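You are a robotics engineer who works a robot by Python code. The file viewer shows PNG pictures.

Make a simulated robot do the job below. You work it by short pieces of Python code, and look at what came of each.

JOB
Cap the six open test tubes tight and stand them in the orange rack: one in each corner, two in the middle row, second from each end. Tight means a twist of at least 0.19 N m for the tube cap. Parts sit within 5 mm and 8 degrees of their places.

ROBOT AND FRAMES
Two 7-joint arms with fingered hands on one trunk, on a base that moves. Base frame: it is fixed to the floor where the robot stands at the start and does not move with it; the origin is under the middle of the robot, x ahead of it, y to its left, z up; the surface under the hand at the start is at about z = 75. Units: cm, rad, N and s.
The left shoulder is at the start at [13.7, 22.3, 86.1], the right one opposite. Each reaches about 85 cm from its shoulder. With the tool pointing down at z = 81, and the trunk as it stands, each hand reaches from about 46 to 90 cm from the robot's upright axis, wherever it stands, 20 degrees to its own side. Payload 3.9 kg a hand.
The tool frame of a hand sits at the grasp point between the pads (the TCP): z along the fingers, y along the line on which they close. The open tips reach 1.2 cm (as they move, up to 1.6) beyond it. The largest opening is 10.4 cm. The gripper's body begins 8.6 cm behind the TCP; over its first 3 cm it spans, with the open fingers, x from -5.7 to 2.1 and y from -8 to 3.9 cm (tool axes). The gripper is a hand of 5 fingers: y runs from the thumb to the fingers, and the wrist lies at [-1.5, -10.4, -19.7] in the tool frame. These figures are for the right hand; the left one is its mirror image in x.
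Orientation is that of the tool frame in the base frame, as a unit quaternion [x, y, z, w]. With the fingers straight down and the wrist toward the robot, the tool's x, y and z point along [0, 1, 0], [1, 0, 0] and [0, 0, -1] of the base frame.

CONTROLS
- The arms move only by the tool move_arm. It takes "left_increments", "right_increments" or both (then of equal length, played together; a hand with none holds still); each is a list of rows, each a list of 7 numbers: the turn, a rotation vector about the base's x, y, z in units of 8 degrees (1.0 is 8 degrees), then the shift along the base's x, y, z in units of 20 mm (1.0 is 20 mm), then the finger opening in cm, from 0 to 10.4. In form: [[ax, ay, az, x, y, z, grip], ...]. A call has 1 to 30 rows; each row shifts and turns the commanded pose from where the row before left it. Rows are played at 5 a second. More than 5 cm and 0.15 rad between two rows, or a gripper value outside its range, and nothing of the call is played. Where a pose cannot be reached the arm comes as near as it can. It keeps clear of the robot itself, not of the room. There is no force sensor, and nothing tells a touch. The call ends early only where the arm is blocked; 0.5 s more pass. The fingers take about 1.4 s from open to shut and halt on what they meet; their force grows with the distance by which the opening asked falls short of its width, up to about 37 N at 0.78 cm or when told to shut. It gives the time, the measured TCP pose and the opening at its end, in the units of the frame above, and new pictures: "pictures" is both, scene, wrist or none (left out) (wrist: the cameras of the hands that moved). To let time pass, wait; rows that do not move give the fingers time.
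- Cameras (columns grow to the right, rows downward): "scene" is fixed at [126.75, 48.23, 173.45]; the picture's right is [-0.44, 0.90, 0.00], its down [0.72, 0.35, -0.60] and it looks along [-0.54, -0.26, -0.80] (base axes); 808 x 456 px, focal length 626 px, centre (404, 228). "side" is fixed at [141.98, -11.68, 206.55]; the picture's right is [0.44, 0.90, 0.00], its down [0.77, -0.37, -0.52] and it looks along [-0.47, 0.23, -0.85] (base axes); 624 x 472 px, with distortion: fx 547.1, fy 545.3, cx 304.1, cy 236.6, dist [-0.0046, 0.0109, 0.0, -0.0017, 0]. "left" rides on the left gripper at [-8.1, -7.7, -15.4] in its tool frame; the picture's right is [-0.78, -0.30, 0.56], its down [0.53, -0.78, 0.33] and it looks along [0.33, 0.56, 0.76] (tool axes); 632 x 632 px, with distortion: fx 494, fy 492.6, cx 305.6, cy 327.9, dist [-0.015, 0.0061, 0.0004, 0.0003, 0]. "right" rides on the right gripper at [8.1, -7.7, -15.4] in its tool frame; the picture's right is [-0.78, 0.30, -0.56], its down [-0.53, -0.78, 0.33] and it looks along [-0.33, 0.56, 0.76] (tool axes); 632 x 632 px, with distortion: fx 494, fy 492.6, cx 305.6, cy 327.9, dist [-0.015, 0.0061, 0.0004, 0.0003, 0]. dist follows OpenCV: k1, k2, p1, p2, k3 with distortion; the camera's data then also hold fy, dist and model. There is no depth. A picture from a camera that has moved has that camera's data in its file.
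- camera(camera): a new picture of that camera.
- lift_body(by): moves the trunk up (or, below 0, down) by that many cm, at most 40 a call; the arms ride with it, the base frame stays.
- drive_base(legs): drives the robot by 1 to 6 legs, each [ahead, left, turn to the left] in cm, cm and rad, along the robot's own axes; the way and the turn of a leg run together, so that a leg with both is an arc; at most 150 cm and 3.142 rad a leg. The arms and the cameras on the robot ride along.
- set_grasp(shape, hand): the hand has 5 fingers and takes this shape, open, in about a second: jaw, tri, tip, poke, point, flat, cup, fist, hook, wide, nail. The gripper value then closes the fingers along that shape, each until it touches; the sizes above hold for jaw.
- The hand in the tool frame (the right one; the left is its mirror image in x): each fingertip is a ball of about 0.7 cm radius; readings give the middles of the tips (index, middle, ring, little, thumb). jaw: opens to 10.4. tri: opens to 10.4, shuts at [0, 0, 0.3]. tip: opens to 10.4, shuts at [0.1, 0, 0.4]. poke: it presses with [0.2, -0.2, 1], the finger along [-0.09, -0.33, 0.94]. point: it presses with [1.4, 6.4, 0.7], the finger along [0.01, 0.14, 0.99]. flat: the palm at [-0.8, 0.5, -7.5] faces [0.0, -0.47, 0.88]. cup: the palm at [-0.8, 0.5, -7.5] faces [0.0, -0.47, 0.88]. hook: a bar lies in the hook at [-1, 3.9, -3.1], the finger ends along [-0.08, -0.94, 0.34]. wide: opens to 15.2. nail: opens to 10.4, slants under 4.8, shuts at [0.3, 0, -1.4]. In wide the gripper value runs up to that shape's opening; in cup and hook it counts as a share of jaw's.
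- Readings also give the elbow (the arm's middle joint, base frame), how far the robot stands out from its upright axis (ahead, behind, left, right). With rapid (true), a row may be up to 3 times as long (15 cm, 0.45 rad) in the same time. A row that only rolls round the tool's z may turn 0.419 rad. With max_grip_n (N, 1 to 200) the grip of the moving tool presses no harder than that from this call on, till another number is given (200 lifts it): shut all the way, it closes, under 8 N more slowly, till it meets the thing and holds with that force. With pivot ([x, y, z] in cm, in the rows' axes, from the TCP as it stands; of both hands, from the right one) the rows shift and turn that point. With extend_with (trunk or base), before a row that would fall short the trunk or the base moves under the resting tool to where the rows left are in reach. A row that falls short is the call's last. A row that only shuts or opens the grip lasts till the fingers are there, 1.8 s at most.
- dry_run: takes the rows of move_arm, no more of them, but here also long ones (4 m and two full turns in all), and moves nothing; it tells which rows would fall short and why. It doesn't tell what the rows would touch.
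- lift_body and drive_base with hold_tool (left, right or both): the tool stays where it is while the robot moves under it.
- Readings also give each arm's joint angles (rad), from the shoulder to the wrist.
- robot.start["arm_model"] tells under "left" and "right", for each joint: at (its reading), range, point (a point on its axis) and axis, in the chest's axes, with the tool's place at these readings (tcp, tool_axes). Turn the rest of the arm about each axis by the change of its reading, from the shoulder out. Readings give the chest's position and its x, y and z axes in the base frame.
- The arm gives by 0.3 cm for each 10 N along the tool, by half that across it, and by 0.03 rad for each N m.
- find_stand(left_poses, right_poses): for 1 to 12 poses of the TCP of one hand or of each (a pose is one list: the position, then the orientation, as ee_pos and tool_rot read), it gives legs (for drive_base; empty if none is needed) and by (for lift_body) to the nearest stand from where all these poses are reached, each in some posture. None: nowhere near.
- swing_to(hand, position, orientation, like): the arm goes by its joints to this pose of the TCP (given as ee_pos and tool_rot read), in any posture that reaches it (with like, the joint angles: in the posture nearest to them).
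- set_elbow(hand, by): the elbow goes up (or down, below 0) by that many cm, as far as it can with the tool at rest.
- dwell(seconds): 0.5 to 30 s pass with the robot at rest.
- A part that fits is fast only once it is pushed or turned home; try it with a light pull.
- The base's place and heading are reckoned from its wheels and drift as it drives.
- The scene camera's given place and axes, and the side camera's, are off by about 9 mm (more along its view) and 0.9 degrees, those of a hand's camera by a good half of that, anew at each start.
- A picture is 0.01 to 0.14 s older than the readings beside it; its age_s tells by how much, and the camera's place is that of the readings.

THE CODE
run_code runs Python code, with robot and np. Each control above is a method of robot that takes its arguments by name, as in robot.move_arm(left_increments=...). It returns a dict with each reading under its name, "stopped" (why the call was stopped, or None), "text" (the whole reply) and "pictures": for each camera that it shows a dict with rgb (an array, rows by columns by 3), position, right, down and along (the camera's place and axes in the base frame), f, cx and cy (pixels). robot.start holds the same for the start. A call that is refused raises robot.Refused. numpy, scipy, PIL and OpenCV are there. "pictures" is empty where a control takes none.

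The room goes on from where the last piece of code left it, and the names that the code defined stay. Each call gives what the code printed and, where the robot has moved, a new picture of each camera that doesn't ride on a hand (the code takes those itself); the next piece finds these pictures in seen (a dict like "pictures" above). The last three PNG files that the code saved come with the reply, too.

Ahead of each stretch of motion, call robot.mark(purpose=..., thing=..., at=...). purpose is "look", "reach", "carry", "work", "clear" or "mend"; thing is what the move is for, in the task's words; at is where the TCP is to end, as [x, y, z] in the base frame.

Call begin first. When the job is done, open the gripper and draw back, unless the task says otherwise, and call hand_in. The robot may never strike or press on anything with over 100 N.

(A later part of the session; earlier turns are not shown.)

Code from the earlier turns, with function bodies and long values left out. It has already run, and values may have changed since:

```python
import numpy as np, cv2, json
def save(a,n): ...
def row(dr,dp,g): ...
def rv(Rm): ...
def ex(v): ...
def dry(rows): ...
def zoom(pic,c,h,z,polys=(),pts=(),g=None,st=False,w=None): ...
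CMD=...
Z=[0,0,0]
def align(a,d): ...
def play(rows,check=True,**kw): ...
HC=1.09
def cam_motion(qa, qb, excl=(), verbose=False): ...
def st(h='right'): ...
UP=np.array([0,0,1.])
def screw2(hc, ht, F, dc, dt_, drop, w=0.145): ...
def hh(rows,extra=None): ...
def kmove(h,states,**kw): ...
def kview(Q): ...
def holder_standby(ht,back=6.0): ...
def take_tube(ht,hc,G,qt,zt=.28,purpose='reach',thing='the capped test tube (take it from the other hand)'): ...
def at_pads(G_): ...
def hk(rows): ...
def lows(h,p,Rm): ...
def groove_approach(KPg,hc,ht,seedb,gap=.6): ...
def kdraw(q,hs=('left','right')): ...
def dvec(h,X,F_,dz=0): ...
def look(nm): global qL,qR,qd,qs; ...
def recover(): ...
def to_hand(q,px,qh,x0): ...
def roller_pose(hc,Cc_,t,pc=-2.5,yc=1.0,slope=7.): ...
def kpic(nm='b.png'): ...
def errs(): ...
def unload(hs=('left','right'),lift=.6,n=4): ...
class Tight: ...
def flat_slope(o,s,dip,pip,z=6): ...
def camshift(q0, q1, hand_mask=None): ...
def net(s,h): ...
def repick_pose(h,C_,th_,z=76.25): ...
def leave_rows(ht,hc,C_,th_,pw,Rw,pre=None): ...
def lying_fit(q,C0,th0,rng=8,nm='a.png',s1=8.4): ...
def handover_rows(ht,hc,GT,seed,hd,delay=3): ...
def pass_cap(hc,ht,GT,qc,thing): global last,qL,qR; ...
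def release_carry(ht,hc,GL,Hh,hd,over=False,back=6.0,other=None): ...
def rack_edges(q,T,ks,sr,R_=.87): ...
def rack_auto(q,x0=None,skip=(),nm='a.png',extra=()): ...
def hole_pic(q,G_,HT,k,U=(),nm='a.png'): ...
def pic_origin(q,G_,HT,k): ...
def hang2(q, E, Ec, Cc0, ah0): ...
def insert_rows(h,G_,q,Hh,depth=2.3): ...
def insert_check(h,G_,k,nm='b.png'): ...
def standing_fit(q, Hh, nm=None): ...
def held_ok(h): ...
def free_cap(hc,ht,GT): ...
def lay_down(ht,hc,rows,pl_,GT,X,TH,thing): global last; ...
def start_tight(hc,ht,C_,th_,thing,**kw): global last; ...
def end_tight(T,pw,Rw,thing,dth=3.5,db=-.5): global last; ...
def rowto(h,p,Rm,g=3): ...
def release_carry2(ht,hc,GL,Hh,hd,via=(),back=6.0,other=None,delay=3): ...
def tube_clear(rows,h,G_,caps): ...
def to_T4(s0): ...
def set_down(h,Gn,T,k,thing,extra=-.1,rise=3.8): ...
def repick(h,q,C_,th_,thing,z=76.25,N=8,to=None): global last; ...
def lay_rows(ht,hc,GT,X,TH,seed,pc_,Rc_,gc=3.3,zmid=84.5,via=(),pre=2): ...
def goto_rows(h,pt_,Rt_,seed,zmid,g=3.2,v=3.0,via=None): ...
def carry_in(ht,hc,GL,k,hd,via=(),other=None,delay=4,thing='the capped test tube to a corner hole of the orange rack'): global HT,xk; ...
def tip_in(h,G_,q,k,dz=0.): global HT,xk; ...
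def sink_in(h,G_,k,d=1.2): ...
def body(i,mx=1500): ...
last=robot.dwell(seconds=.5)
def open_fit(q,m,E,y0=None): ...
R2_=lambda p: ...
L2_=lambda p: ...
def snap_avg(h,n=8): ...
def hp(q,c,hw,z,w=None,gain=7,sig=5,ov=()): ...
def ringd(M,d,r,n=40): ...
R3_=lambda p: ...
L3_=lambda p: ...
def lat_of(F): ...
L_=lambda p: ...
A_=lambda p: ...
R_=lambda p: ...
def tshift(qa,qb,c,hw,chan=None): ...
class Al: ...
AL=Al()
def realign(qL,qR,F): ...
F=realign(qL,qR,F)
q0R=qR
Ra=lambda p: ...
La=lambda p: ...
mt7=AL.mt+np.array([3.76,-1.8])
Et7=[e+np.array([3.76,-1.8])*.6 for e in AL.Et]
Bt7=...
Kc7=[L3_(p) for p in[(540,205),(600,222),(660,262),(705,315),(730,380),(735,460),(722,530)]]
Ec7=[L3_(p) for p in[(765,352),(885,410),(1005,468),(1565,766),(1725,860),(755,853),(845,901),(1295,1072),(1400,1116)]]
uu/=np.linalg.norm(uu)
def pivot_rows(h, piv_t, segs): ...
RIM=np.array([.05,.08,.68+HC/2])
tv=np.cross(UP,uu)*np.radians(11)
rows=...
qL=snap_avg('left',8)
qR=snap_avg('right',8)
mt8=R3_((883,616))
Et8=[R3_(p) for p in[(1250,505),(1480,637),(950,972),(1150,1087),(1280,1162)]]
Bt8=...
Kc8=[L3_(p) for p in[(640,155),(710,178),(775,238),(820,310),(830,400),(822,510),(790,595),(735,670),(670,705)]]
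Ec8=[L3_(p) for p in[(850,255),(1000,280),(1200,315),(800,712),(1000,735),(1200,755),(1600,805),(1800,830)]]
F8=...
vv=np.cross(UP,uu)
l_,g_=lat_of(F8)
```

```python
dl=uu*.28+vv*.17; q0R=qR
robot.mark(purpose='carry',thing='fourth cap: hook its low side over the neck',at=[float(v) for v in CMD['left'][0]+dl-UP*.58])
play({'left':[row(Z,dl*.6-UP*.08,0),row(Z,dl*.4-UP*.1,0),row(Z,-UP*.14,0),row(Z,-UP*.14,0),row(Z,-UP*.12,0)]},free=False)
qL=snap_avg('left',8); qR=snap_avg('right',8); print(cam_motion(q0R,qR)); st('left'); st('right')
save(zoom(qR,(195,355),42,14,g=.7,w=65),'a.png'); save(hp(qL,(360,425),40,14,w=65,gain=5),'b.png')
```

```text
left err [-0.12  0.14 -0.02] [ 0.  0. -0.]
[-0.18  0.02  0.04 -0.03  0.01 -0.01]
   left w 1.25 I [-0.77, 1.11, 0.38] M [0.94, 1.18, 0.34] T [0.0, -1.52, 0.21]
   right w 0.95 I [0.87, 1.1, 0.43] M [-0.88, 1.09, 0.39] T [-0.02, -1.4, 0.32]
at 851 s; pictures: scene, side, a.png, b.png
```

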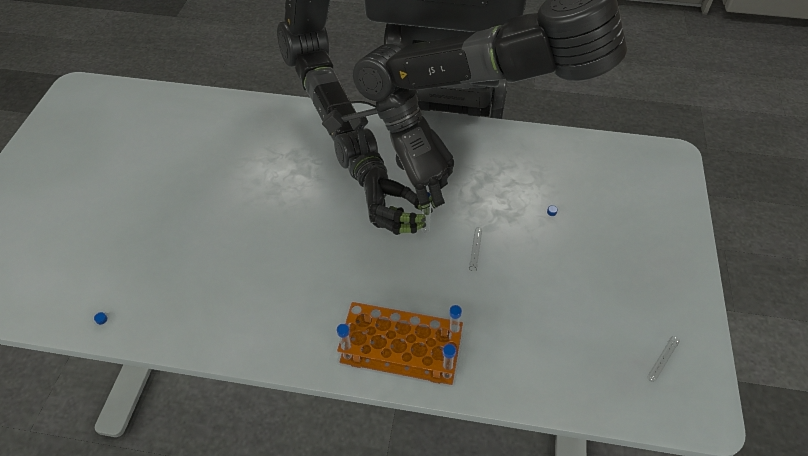

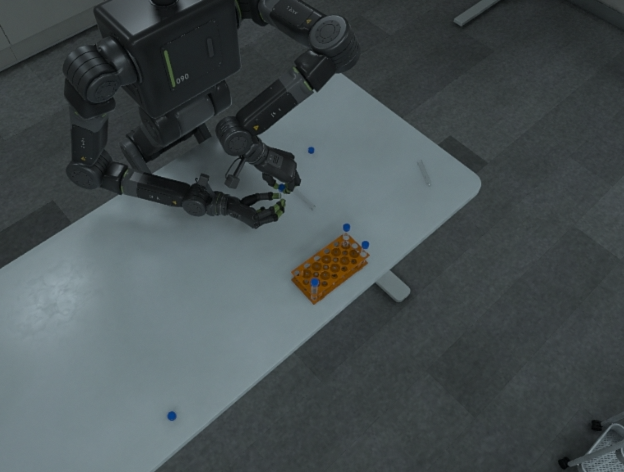

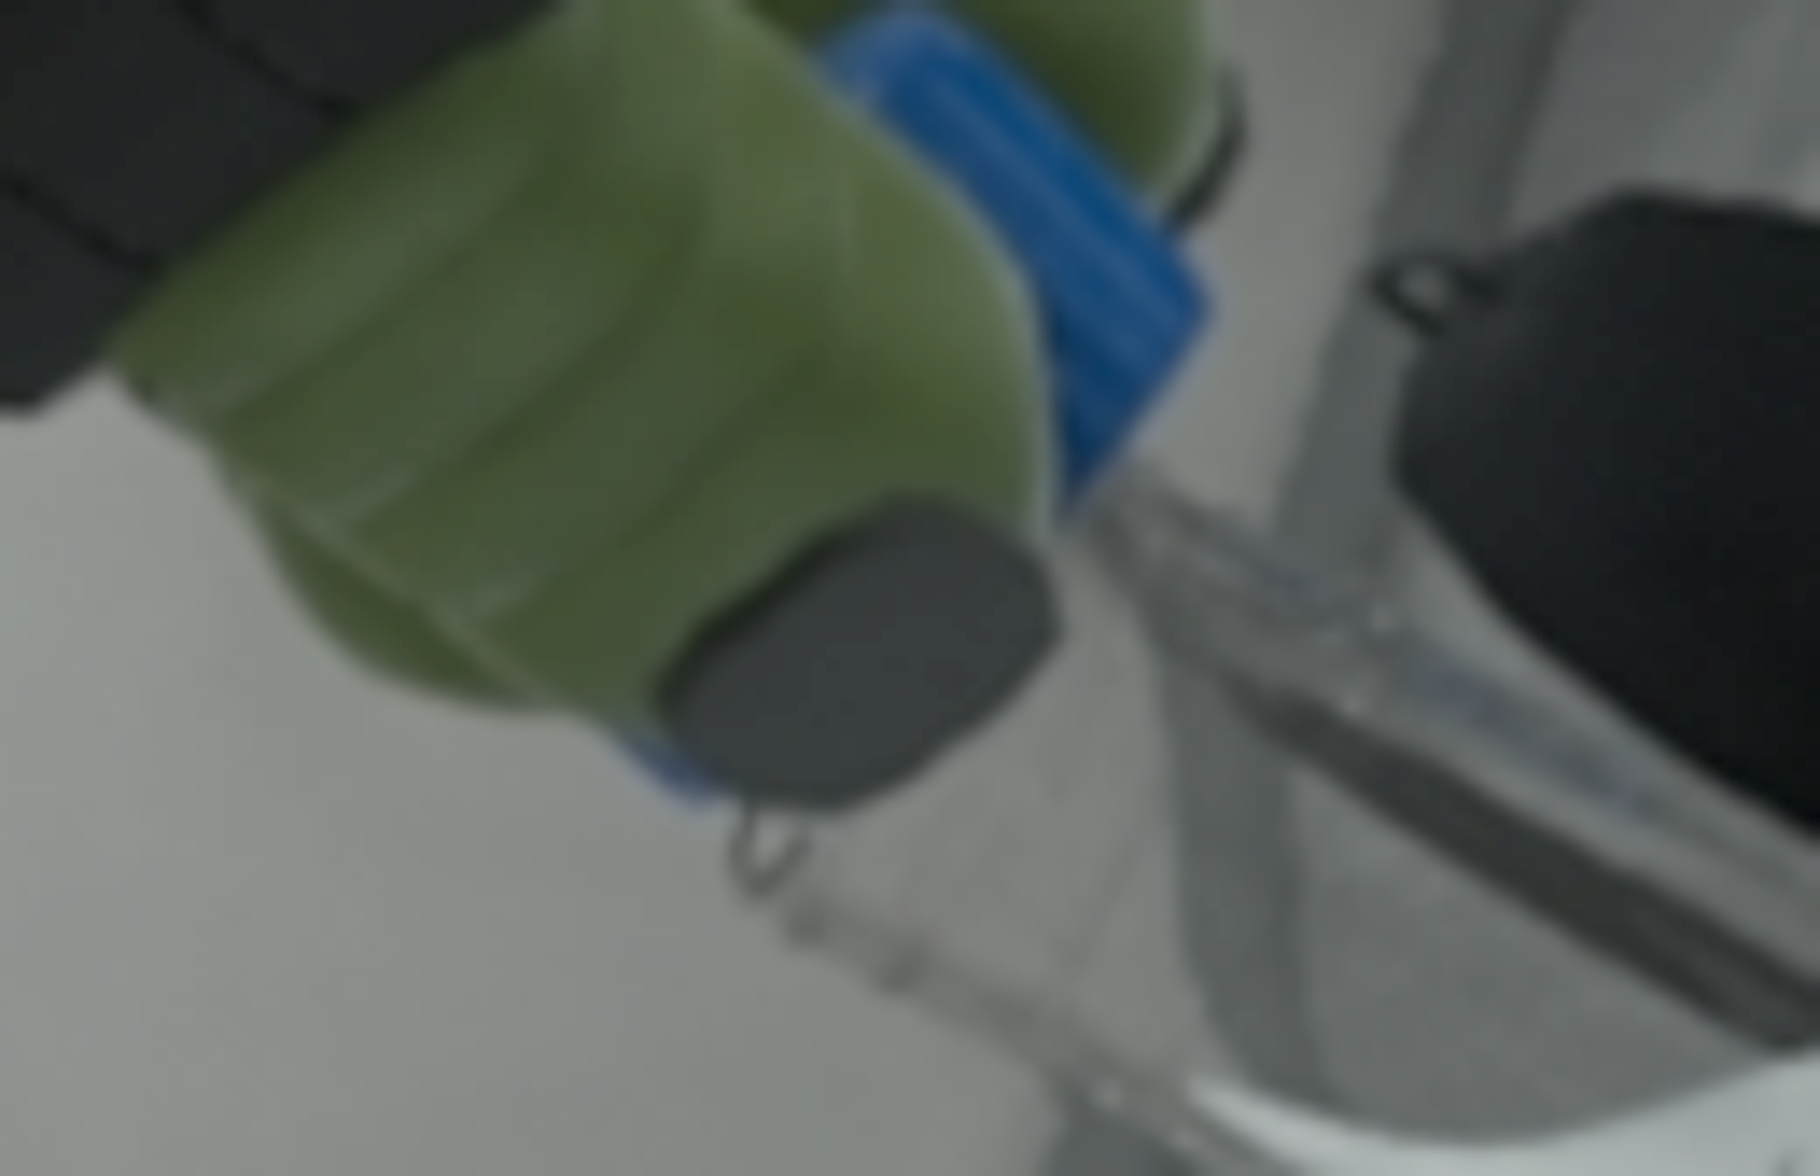

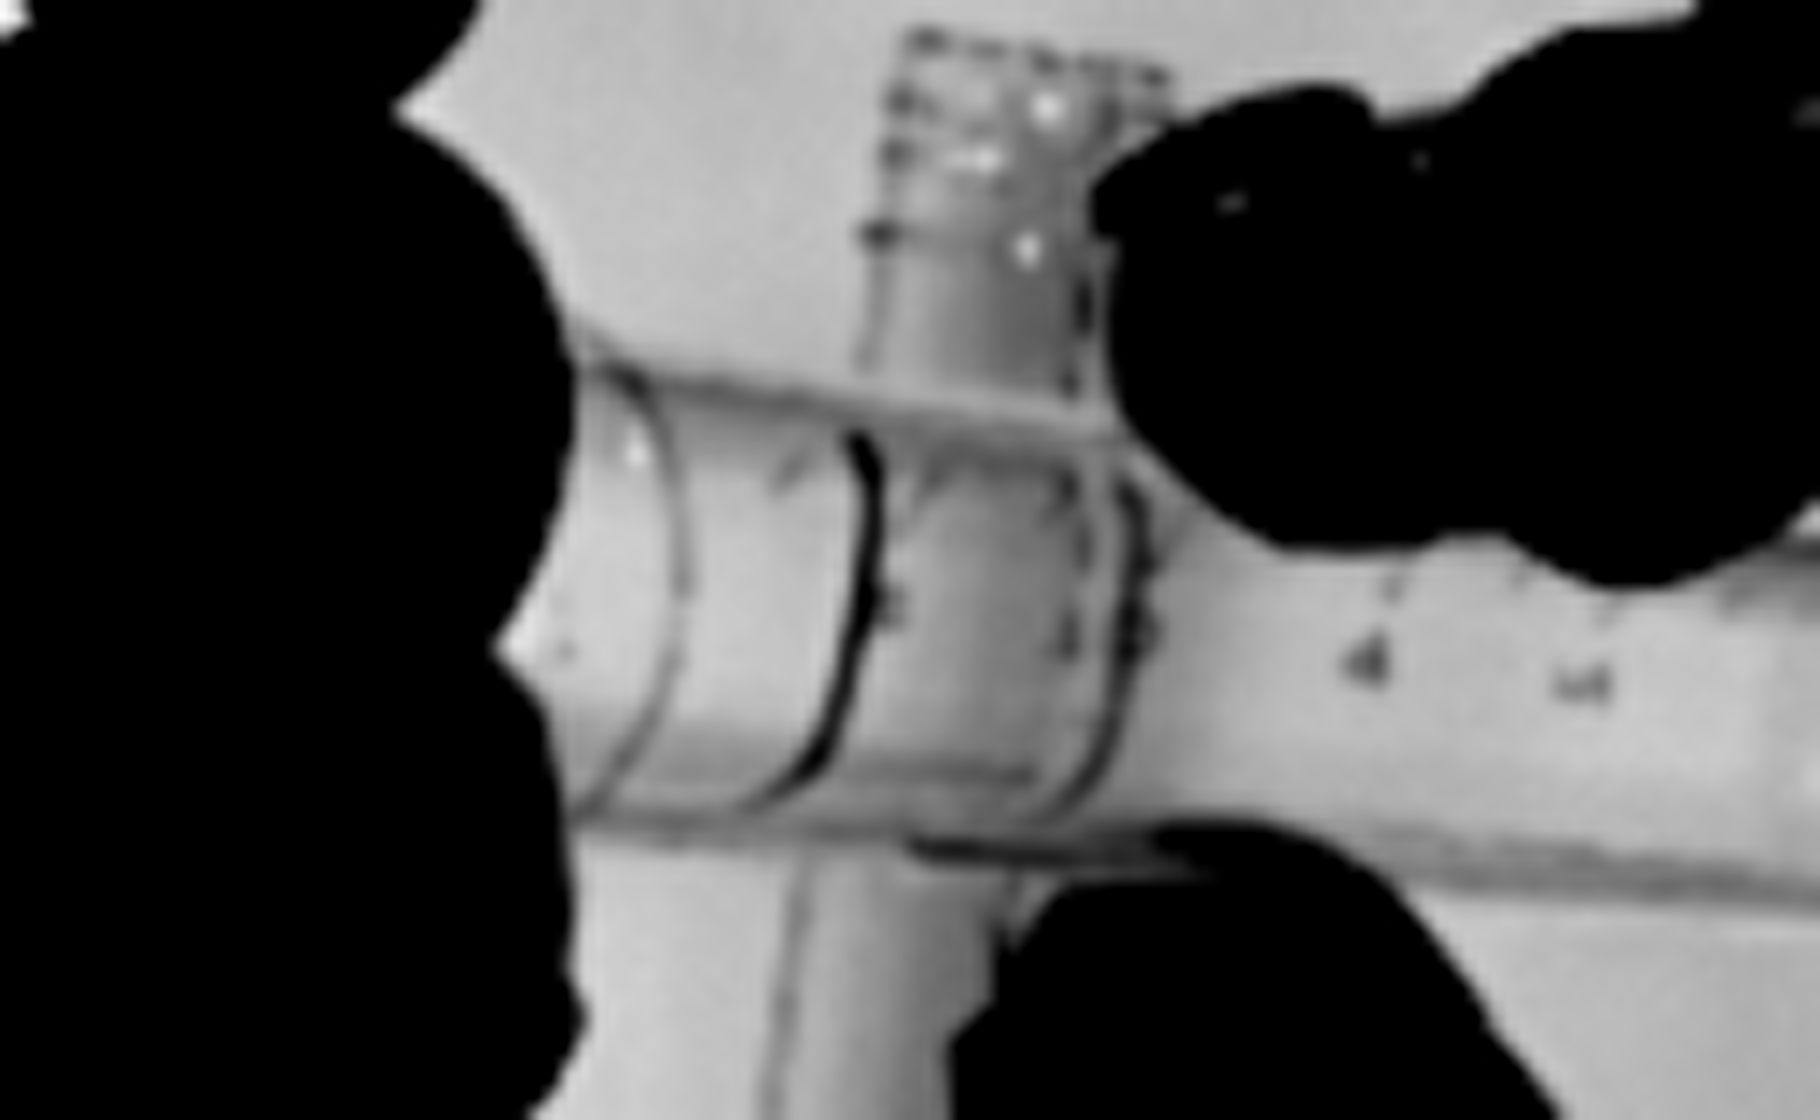

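```python
Bt9=[R3_(p) for p in[(1213,300),(912,-3),(1005,85),(1110,190),(1165,385),(1110,460),(1065,520),(855,30),(815,60),(700,808),(620,745)]]
Kc9=[L3_(p) for p in[(580,325),(635,385),(670,470),(682,570),(675,670),(645,745),(600,803)]]
Ec9=[L3_(p) for p in[(700,378),(850,398),(1050,425),(650,838),(850,852),(1100,872),(1550,893),(1800,912)]]
F9=pair4(qR,qL,R3_((898,656)),[e+np.array([8,22])/14 for e in Et8],Ec9,M0=F8['M'],d0=F8['d'],dprior=.04,Cc0=F8['Cc'],cprior=.05,Bt=Bt9,aprior=.06,Mp=(.15,.15,.15),r0=.73,rs=.01,Kc=Kc9,ks=(1.09,.81))
l_,g_=lat_of(F9); print('u',l_@uu,'v',l_@vv,'gap',g_,'rel tilt u,v',(F9['a']-F9['d'])@uu,(F9['a']-F9['d'])@vv,'mouth moved',F9['Mt']-F8['Mt'])
```

```text
mouth [63.82 21.99 91.65] d [-0.    0.02  1.  ] | in hand [ 5.05 -0.1   0.9 ] [ 1.   -0.01  0.04] 
cap [64.3  21.9  92.17] a [ 0.19 -0.09  0.98] [0.03 0.04] | in hand [0.1  0.11 0.64] [-0.01  0.02 -1.  ] 
offset [ 0.11 -0.15  0.01 -0.   -0.    0.    0.09 -0.27  0.72  1.09  0.81] rel sd [0.02 0.03 0.03] cost 14.7/94
rim gap -0.02 lateral [ 0.37 -0.05  0.  ] tilt deg 12.8
u 0.35005158427589717 v 0.1383242924158146 gap -0.020799762865986962 rel tilt u,v 0.2223378090155158 -0.004301216946903522 mouth moved [-0.09 -0.06  0.04]
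at 851 s; pictures: a.png
```

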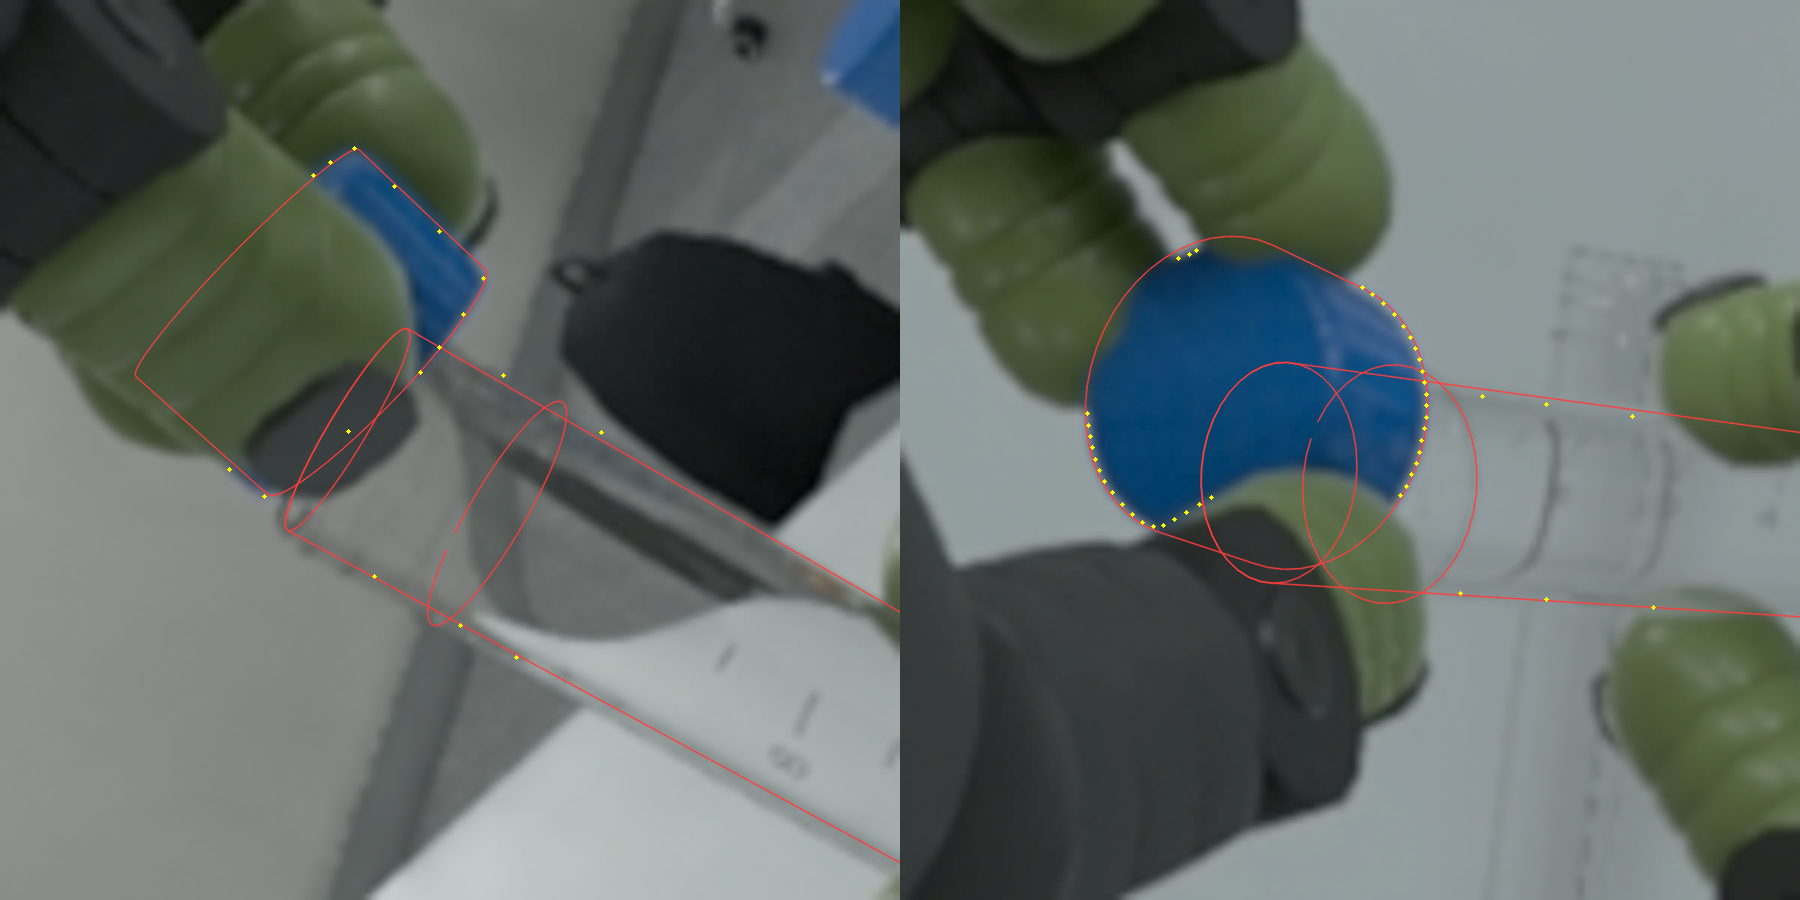

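```python
dl=-uu*.52-vv*.15
play({'left':[row(Z,dl*f-UP*z_,0) for f,z_ in((.2,0),(.22,.01),(.22,.03),(.2,.06),(.16,.08))]},free=False)
qL=snap_avg('left',8); qR=snap_avg('right',8); print(cam_motion(q0R,qR)); st('left'); st('right')
save(zoom(qR,(195,355),42,14,g=.7,w=65),'a.png'); save(hp(qL,(360,425),40,14,w=65,gain=5),'b.png')
```

```text
left err [-0.06  0.   -0.04] [ 0.  0. -0.]
[ 0.07 -0.52  0.12 -0.09  0.03  0.12]
   left w 1.21 I [-0.73, 1.04, 0.26] M [0.91, 1.14, 0.4] T [0.3, -1.64, 0.27]
   right w 0.94 I [0.85, 0.96, 0.41] M [-0.88, 1.09, 0.39] T [-0.02, -1.4, 0.32]
at 853 s; pictures: scene, side, a.png, b.png
```

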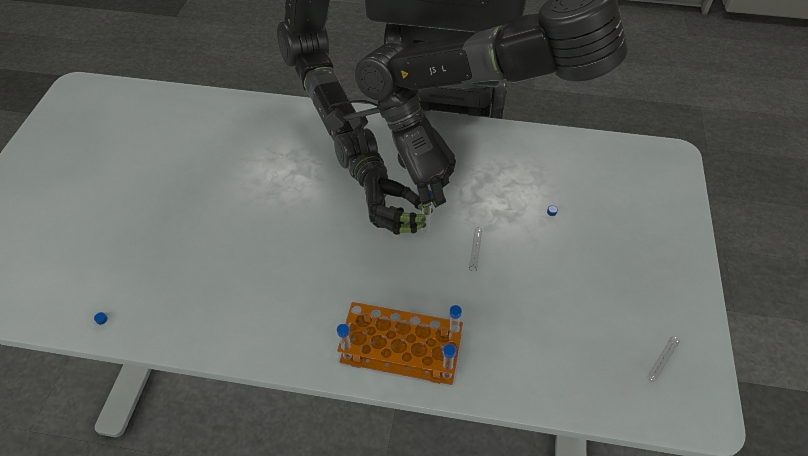

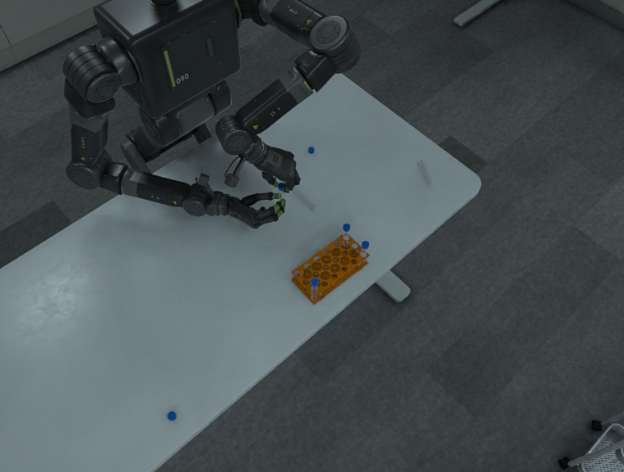

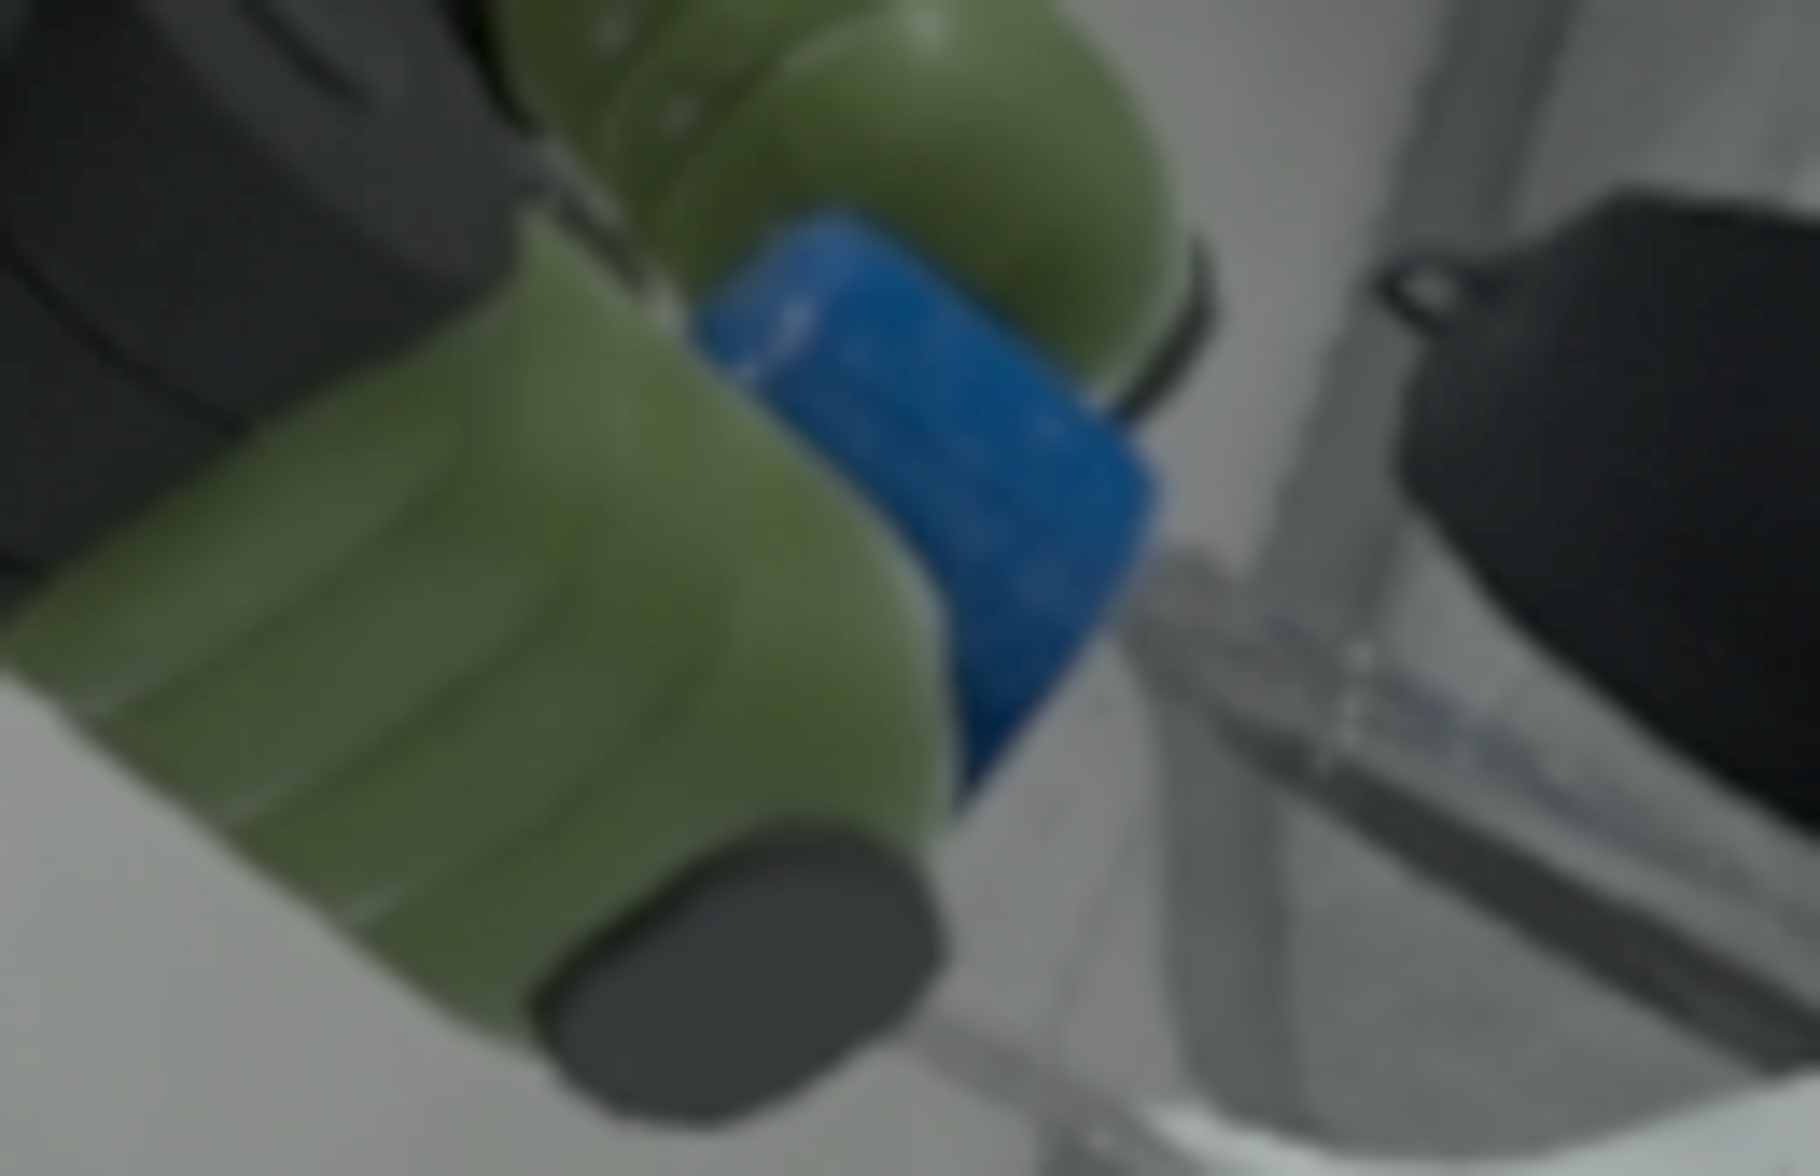

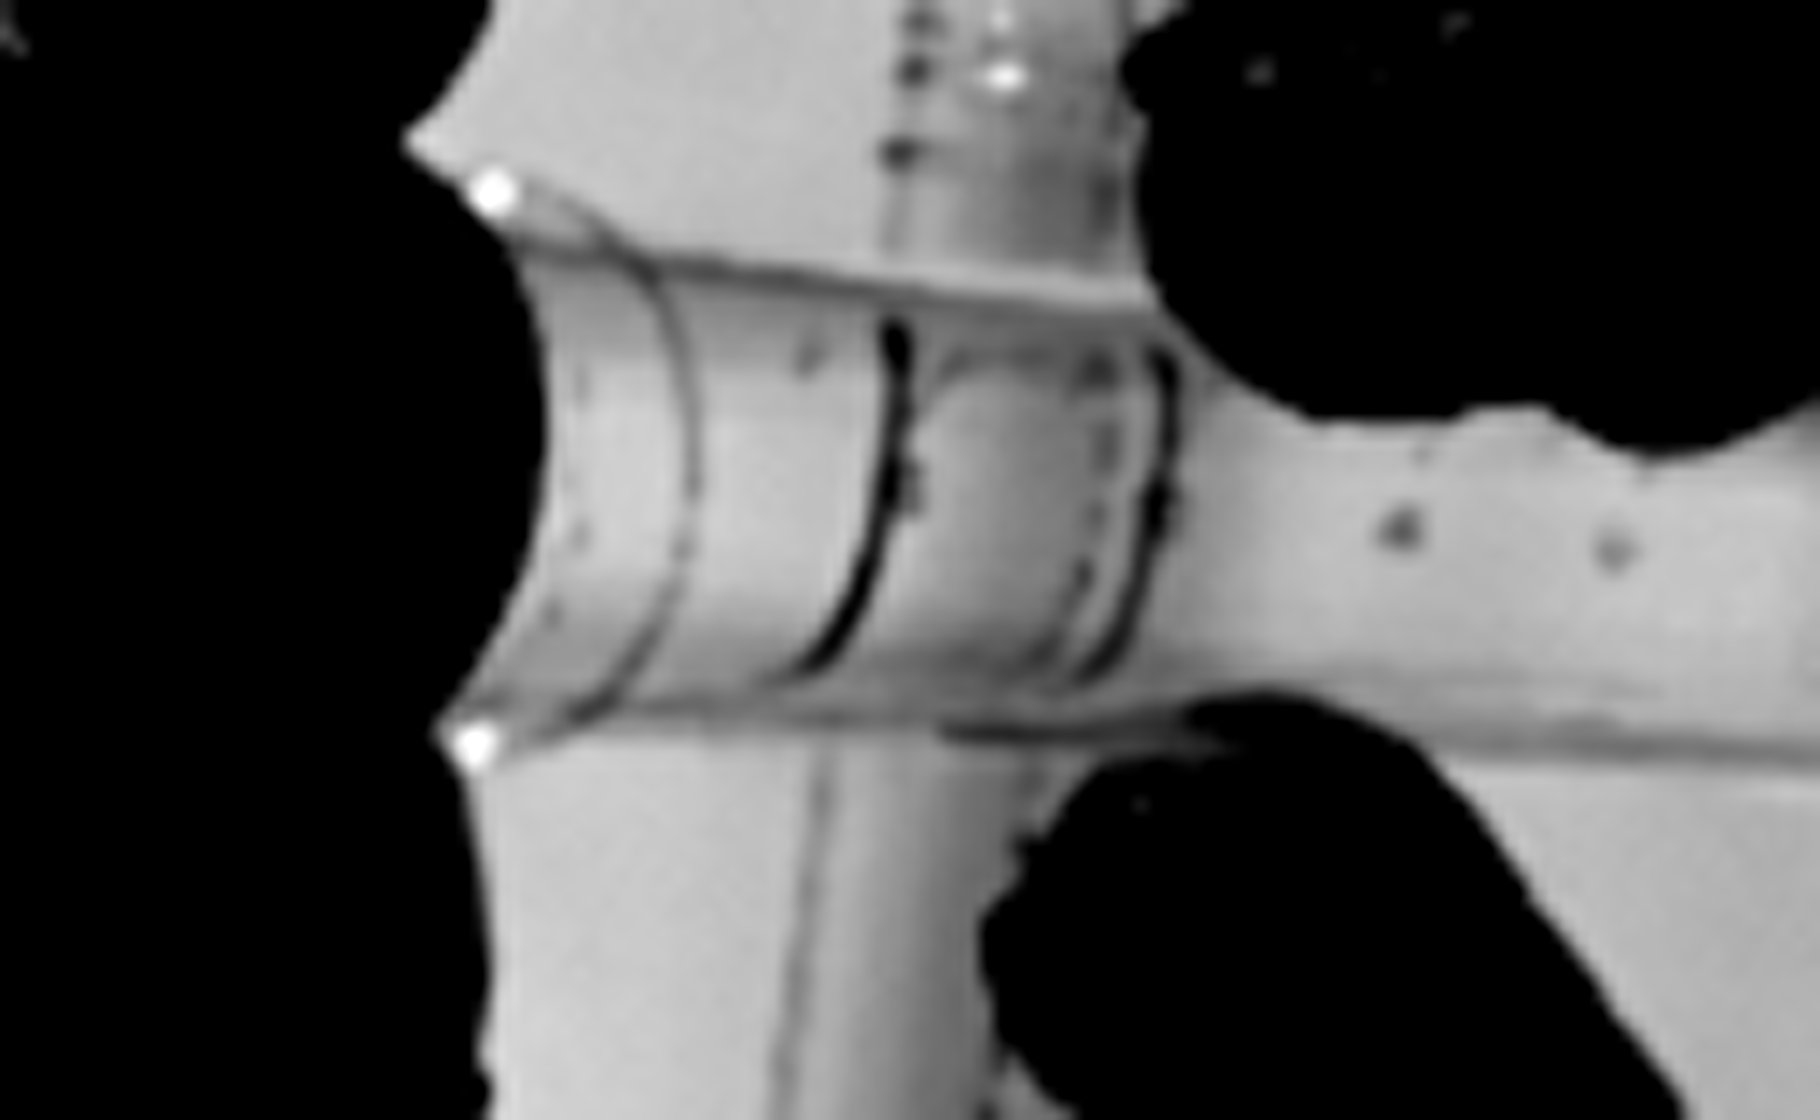

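```python
lv=rv(align(-CMD['left'][1][:,2],np.array([0.,.015,1]))); print(np.degrees(lv))
rows=pivot_rows('left',RIM,[(lv*f,-UP*z_+uu*u_) for f,z_,u_ in((.1,.06,0),(.22,.06,0),(.25,.06,0),(.23,.06,.03),(.2,.06,.07))])
play(rows,free=False)
qL=snap_avg('left',8); qR=snap_avg('right',8); print(cam_motion(q0R,qR)); st('left'); st('right')
save(zoom(qR,(195,355),42,14,g=.7,w=65),'a.png'); save(hp(qL,(360,425),40,14,w=65,gain=5),'b.png')
```

```text
[-7.02 -9.69  0.15]
   left err [ 0.15 -0.04  0.03] [-0.  0. -0.]
[-0.32 -0.65  0.2  -0.15  0.    0.07]
   left w 1.14 I [-0.73, 1.04, 0.26] M [0.91, 1.14, 0.4] T [0.11, -1.42, 0.31]
   right w 0.95 I [0.85, 0.96, 0.41] M [-0.74, 1.11, 0.44] T [0.1, -1.41, 0.27]
at 854 s; pictures: scene, side, a.png, b.png
```

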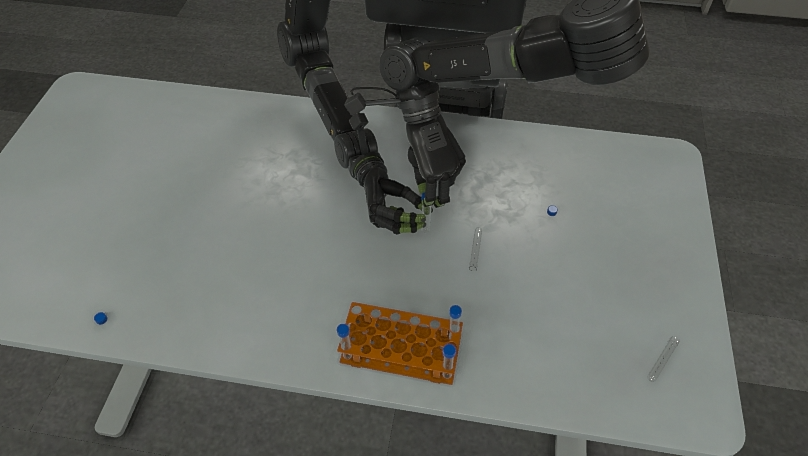

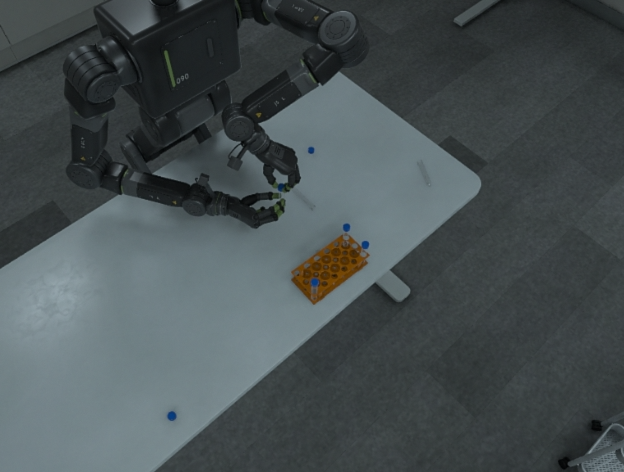

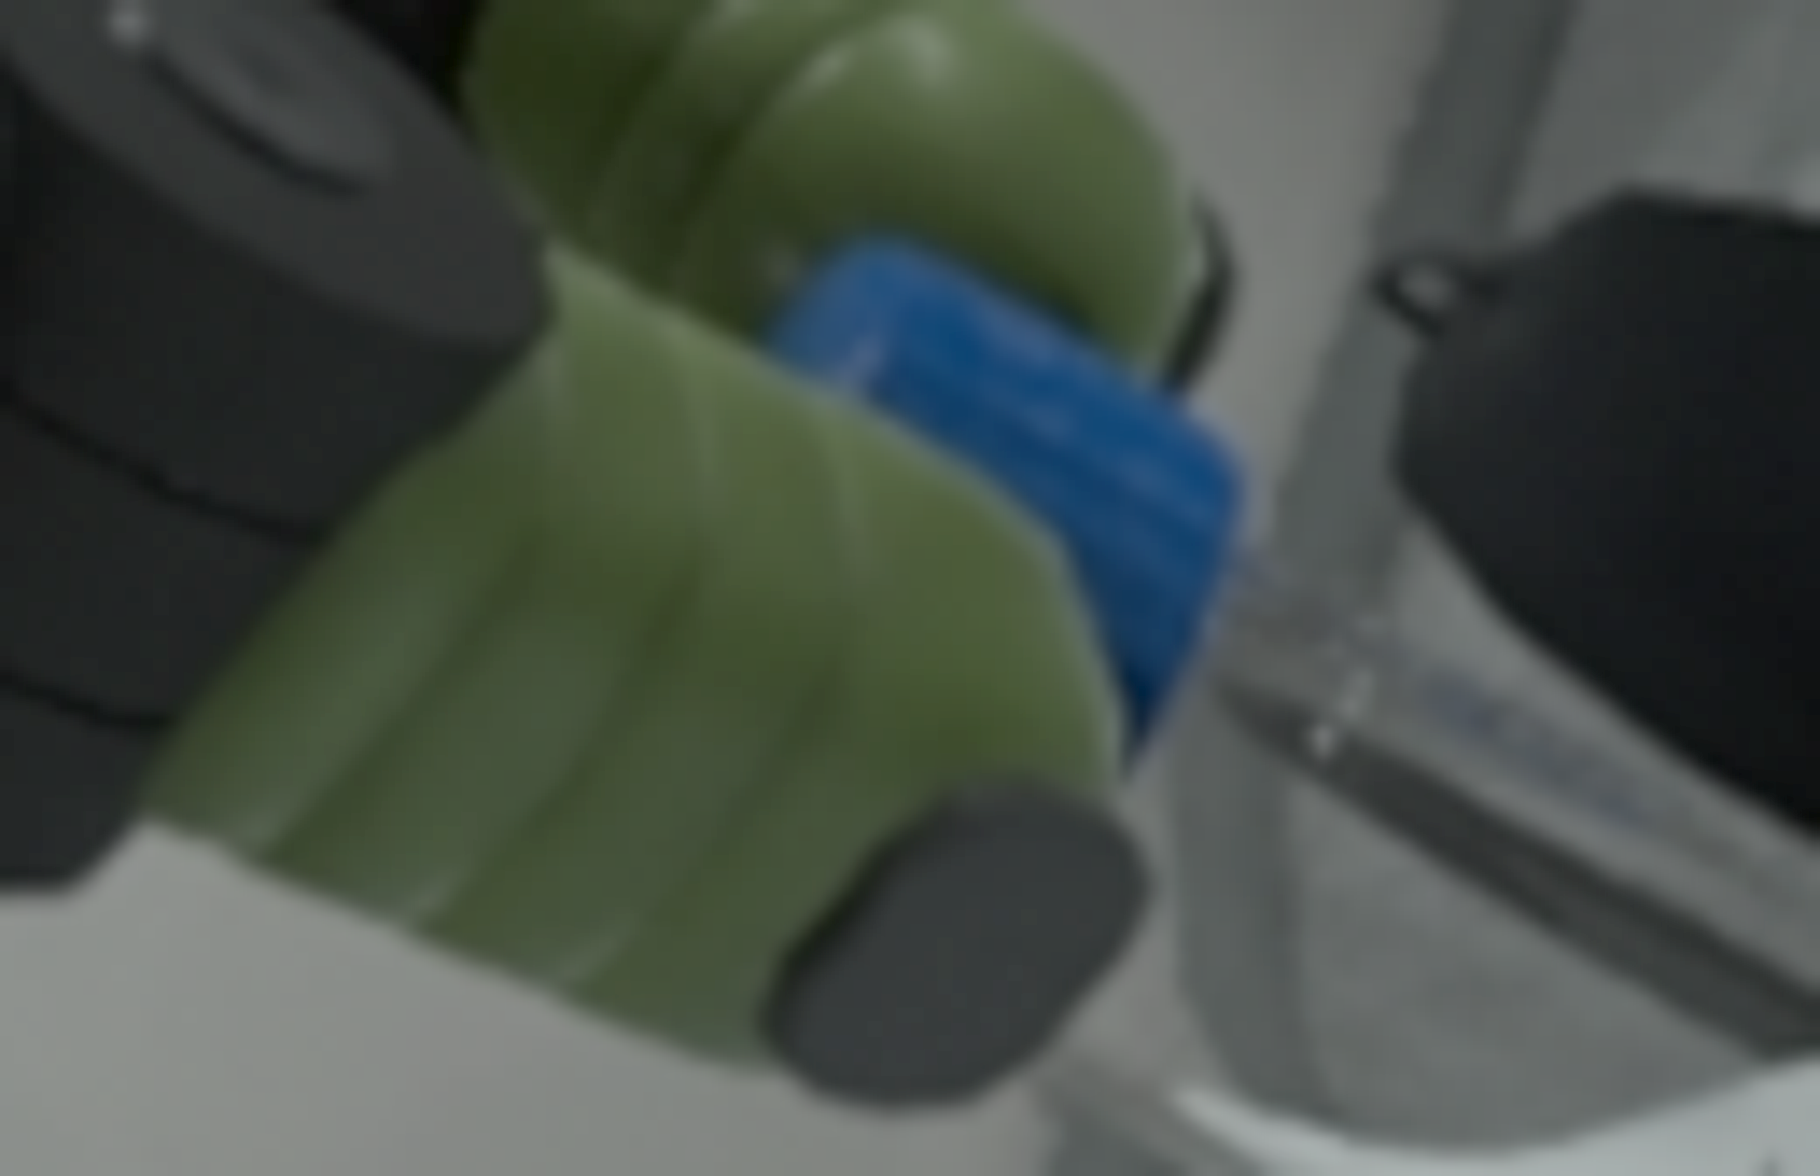

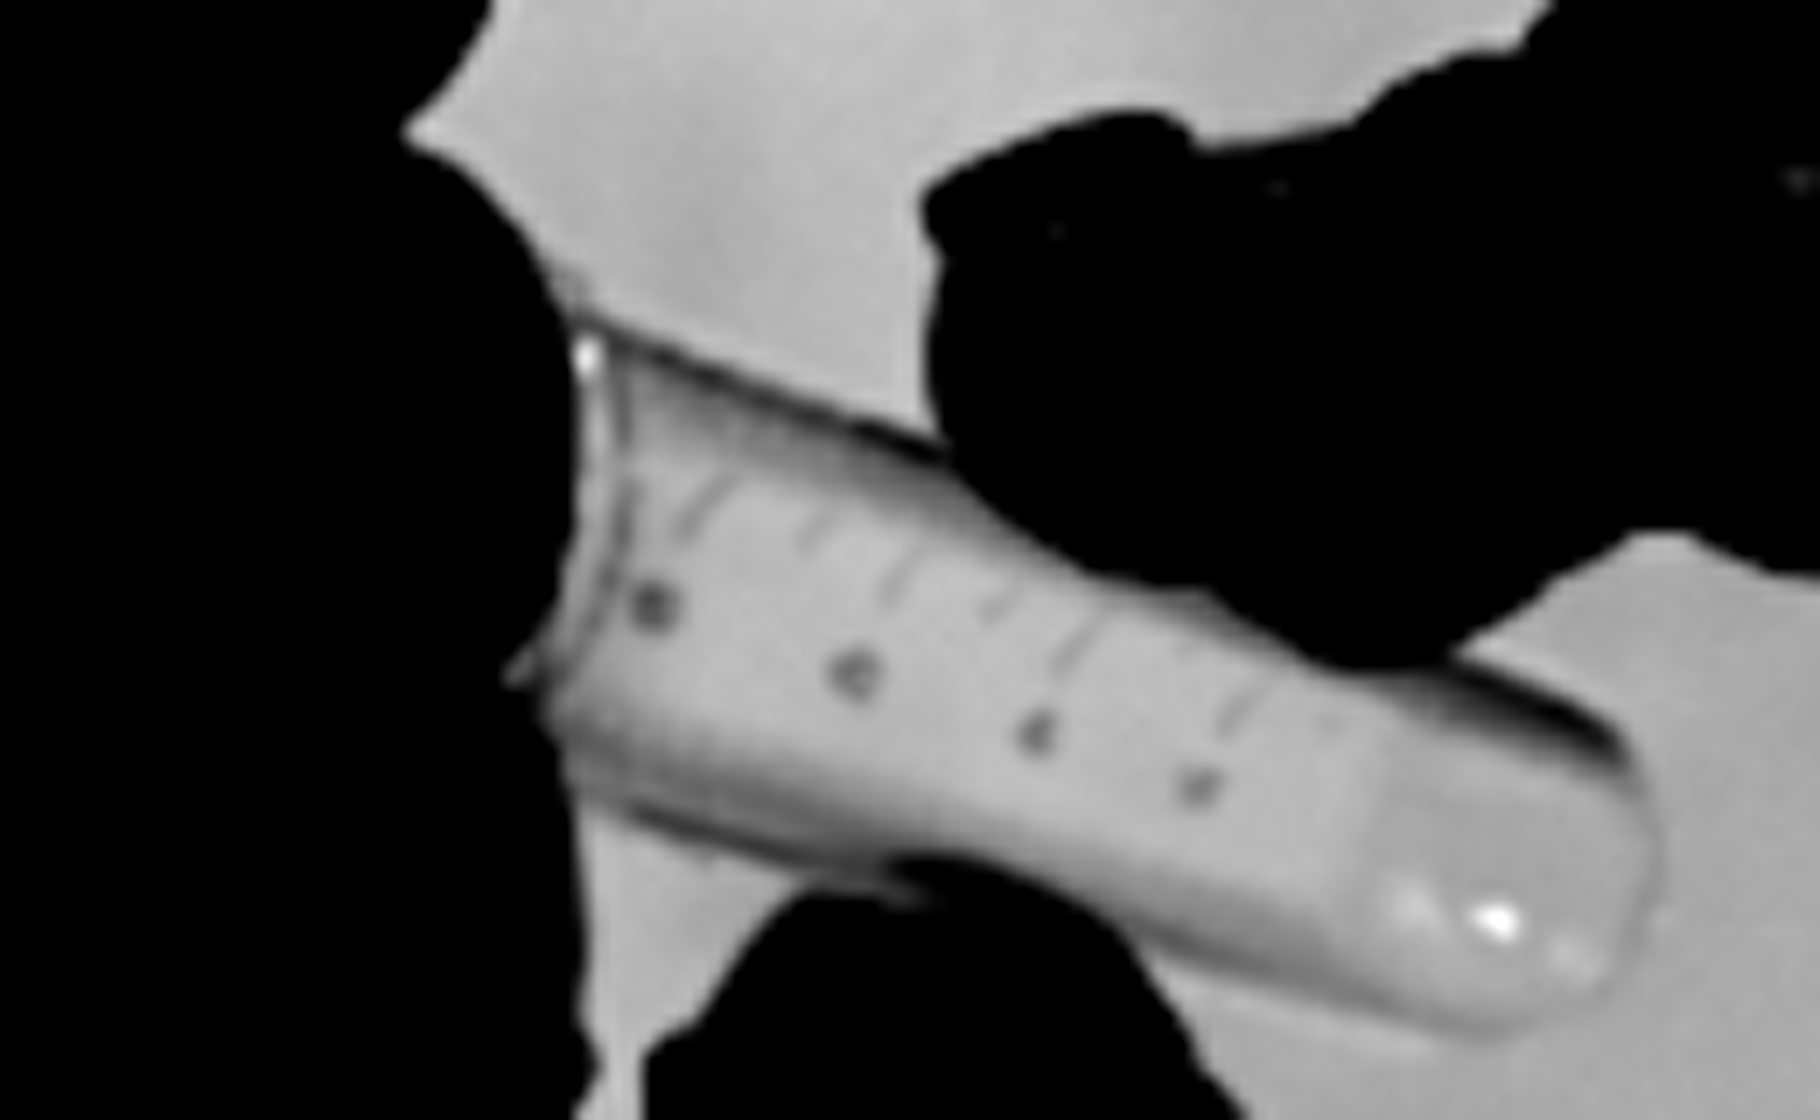

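```python
F=dict(F8); F['Cc']=np.array([.05,.08,.66]); F['d']=np.array([0,.015,1.]); F['d']/=np.linalg.norm(F['d'])
robot.mark(purpose='carry',thing='fourth cap down onto the thread',at=[float(v) for v in CMD['left'][0]-UP*.3])
play({'left':[row(Z,-F['d']*.15+uu*.02,0),row(Z,-F['d']*.15+uu*.02,0)]},free=False)
qL=snap_avg('left',4); qR=snap_avg('right',4); print(cam_motion(q0R,qR)); st('left'); st('right')
for dc,dt_ in((300,0),(320,0),(345,0),(305,40)):
    r_=screw2('left','right',F,dc,dt_,.25); print(dc,dt_,dry(r_)[:200],hh(r_).min())
save(zoom(qR,(215,370),60,9,g=.7,w=95),'a.png')
```

```text
left err [-0.01  0.12  0.09] [-0.  0. -0.]
[-2.19  0.38  0.16 -0.22 -0.24 -0.99]
   left w 1.15 I [-0.73, 1.04, 0.26] M [0.91, 1.14, 0.4] T [0.11, -1.42, 0.31]
   right w 0.95 I [0.85, 0.96, 0.41] M [-0.74, 1.11, 0.44] T [0.02, -1.41, 0.32]
300 0 every row is in reach 2.5
320 0 every row is in reach 2.5
345 0 every row is in reach 2.5
305 40 every row is in reach 2.5
at 855 s; pictures: scene, side, a.png
```

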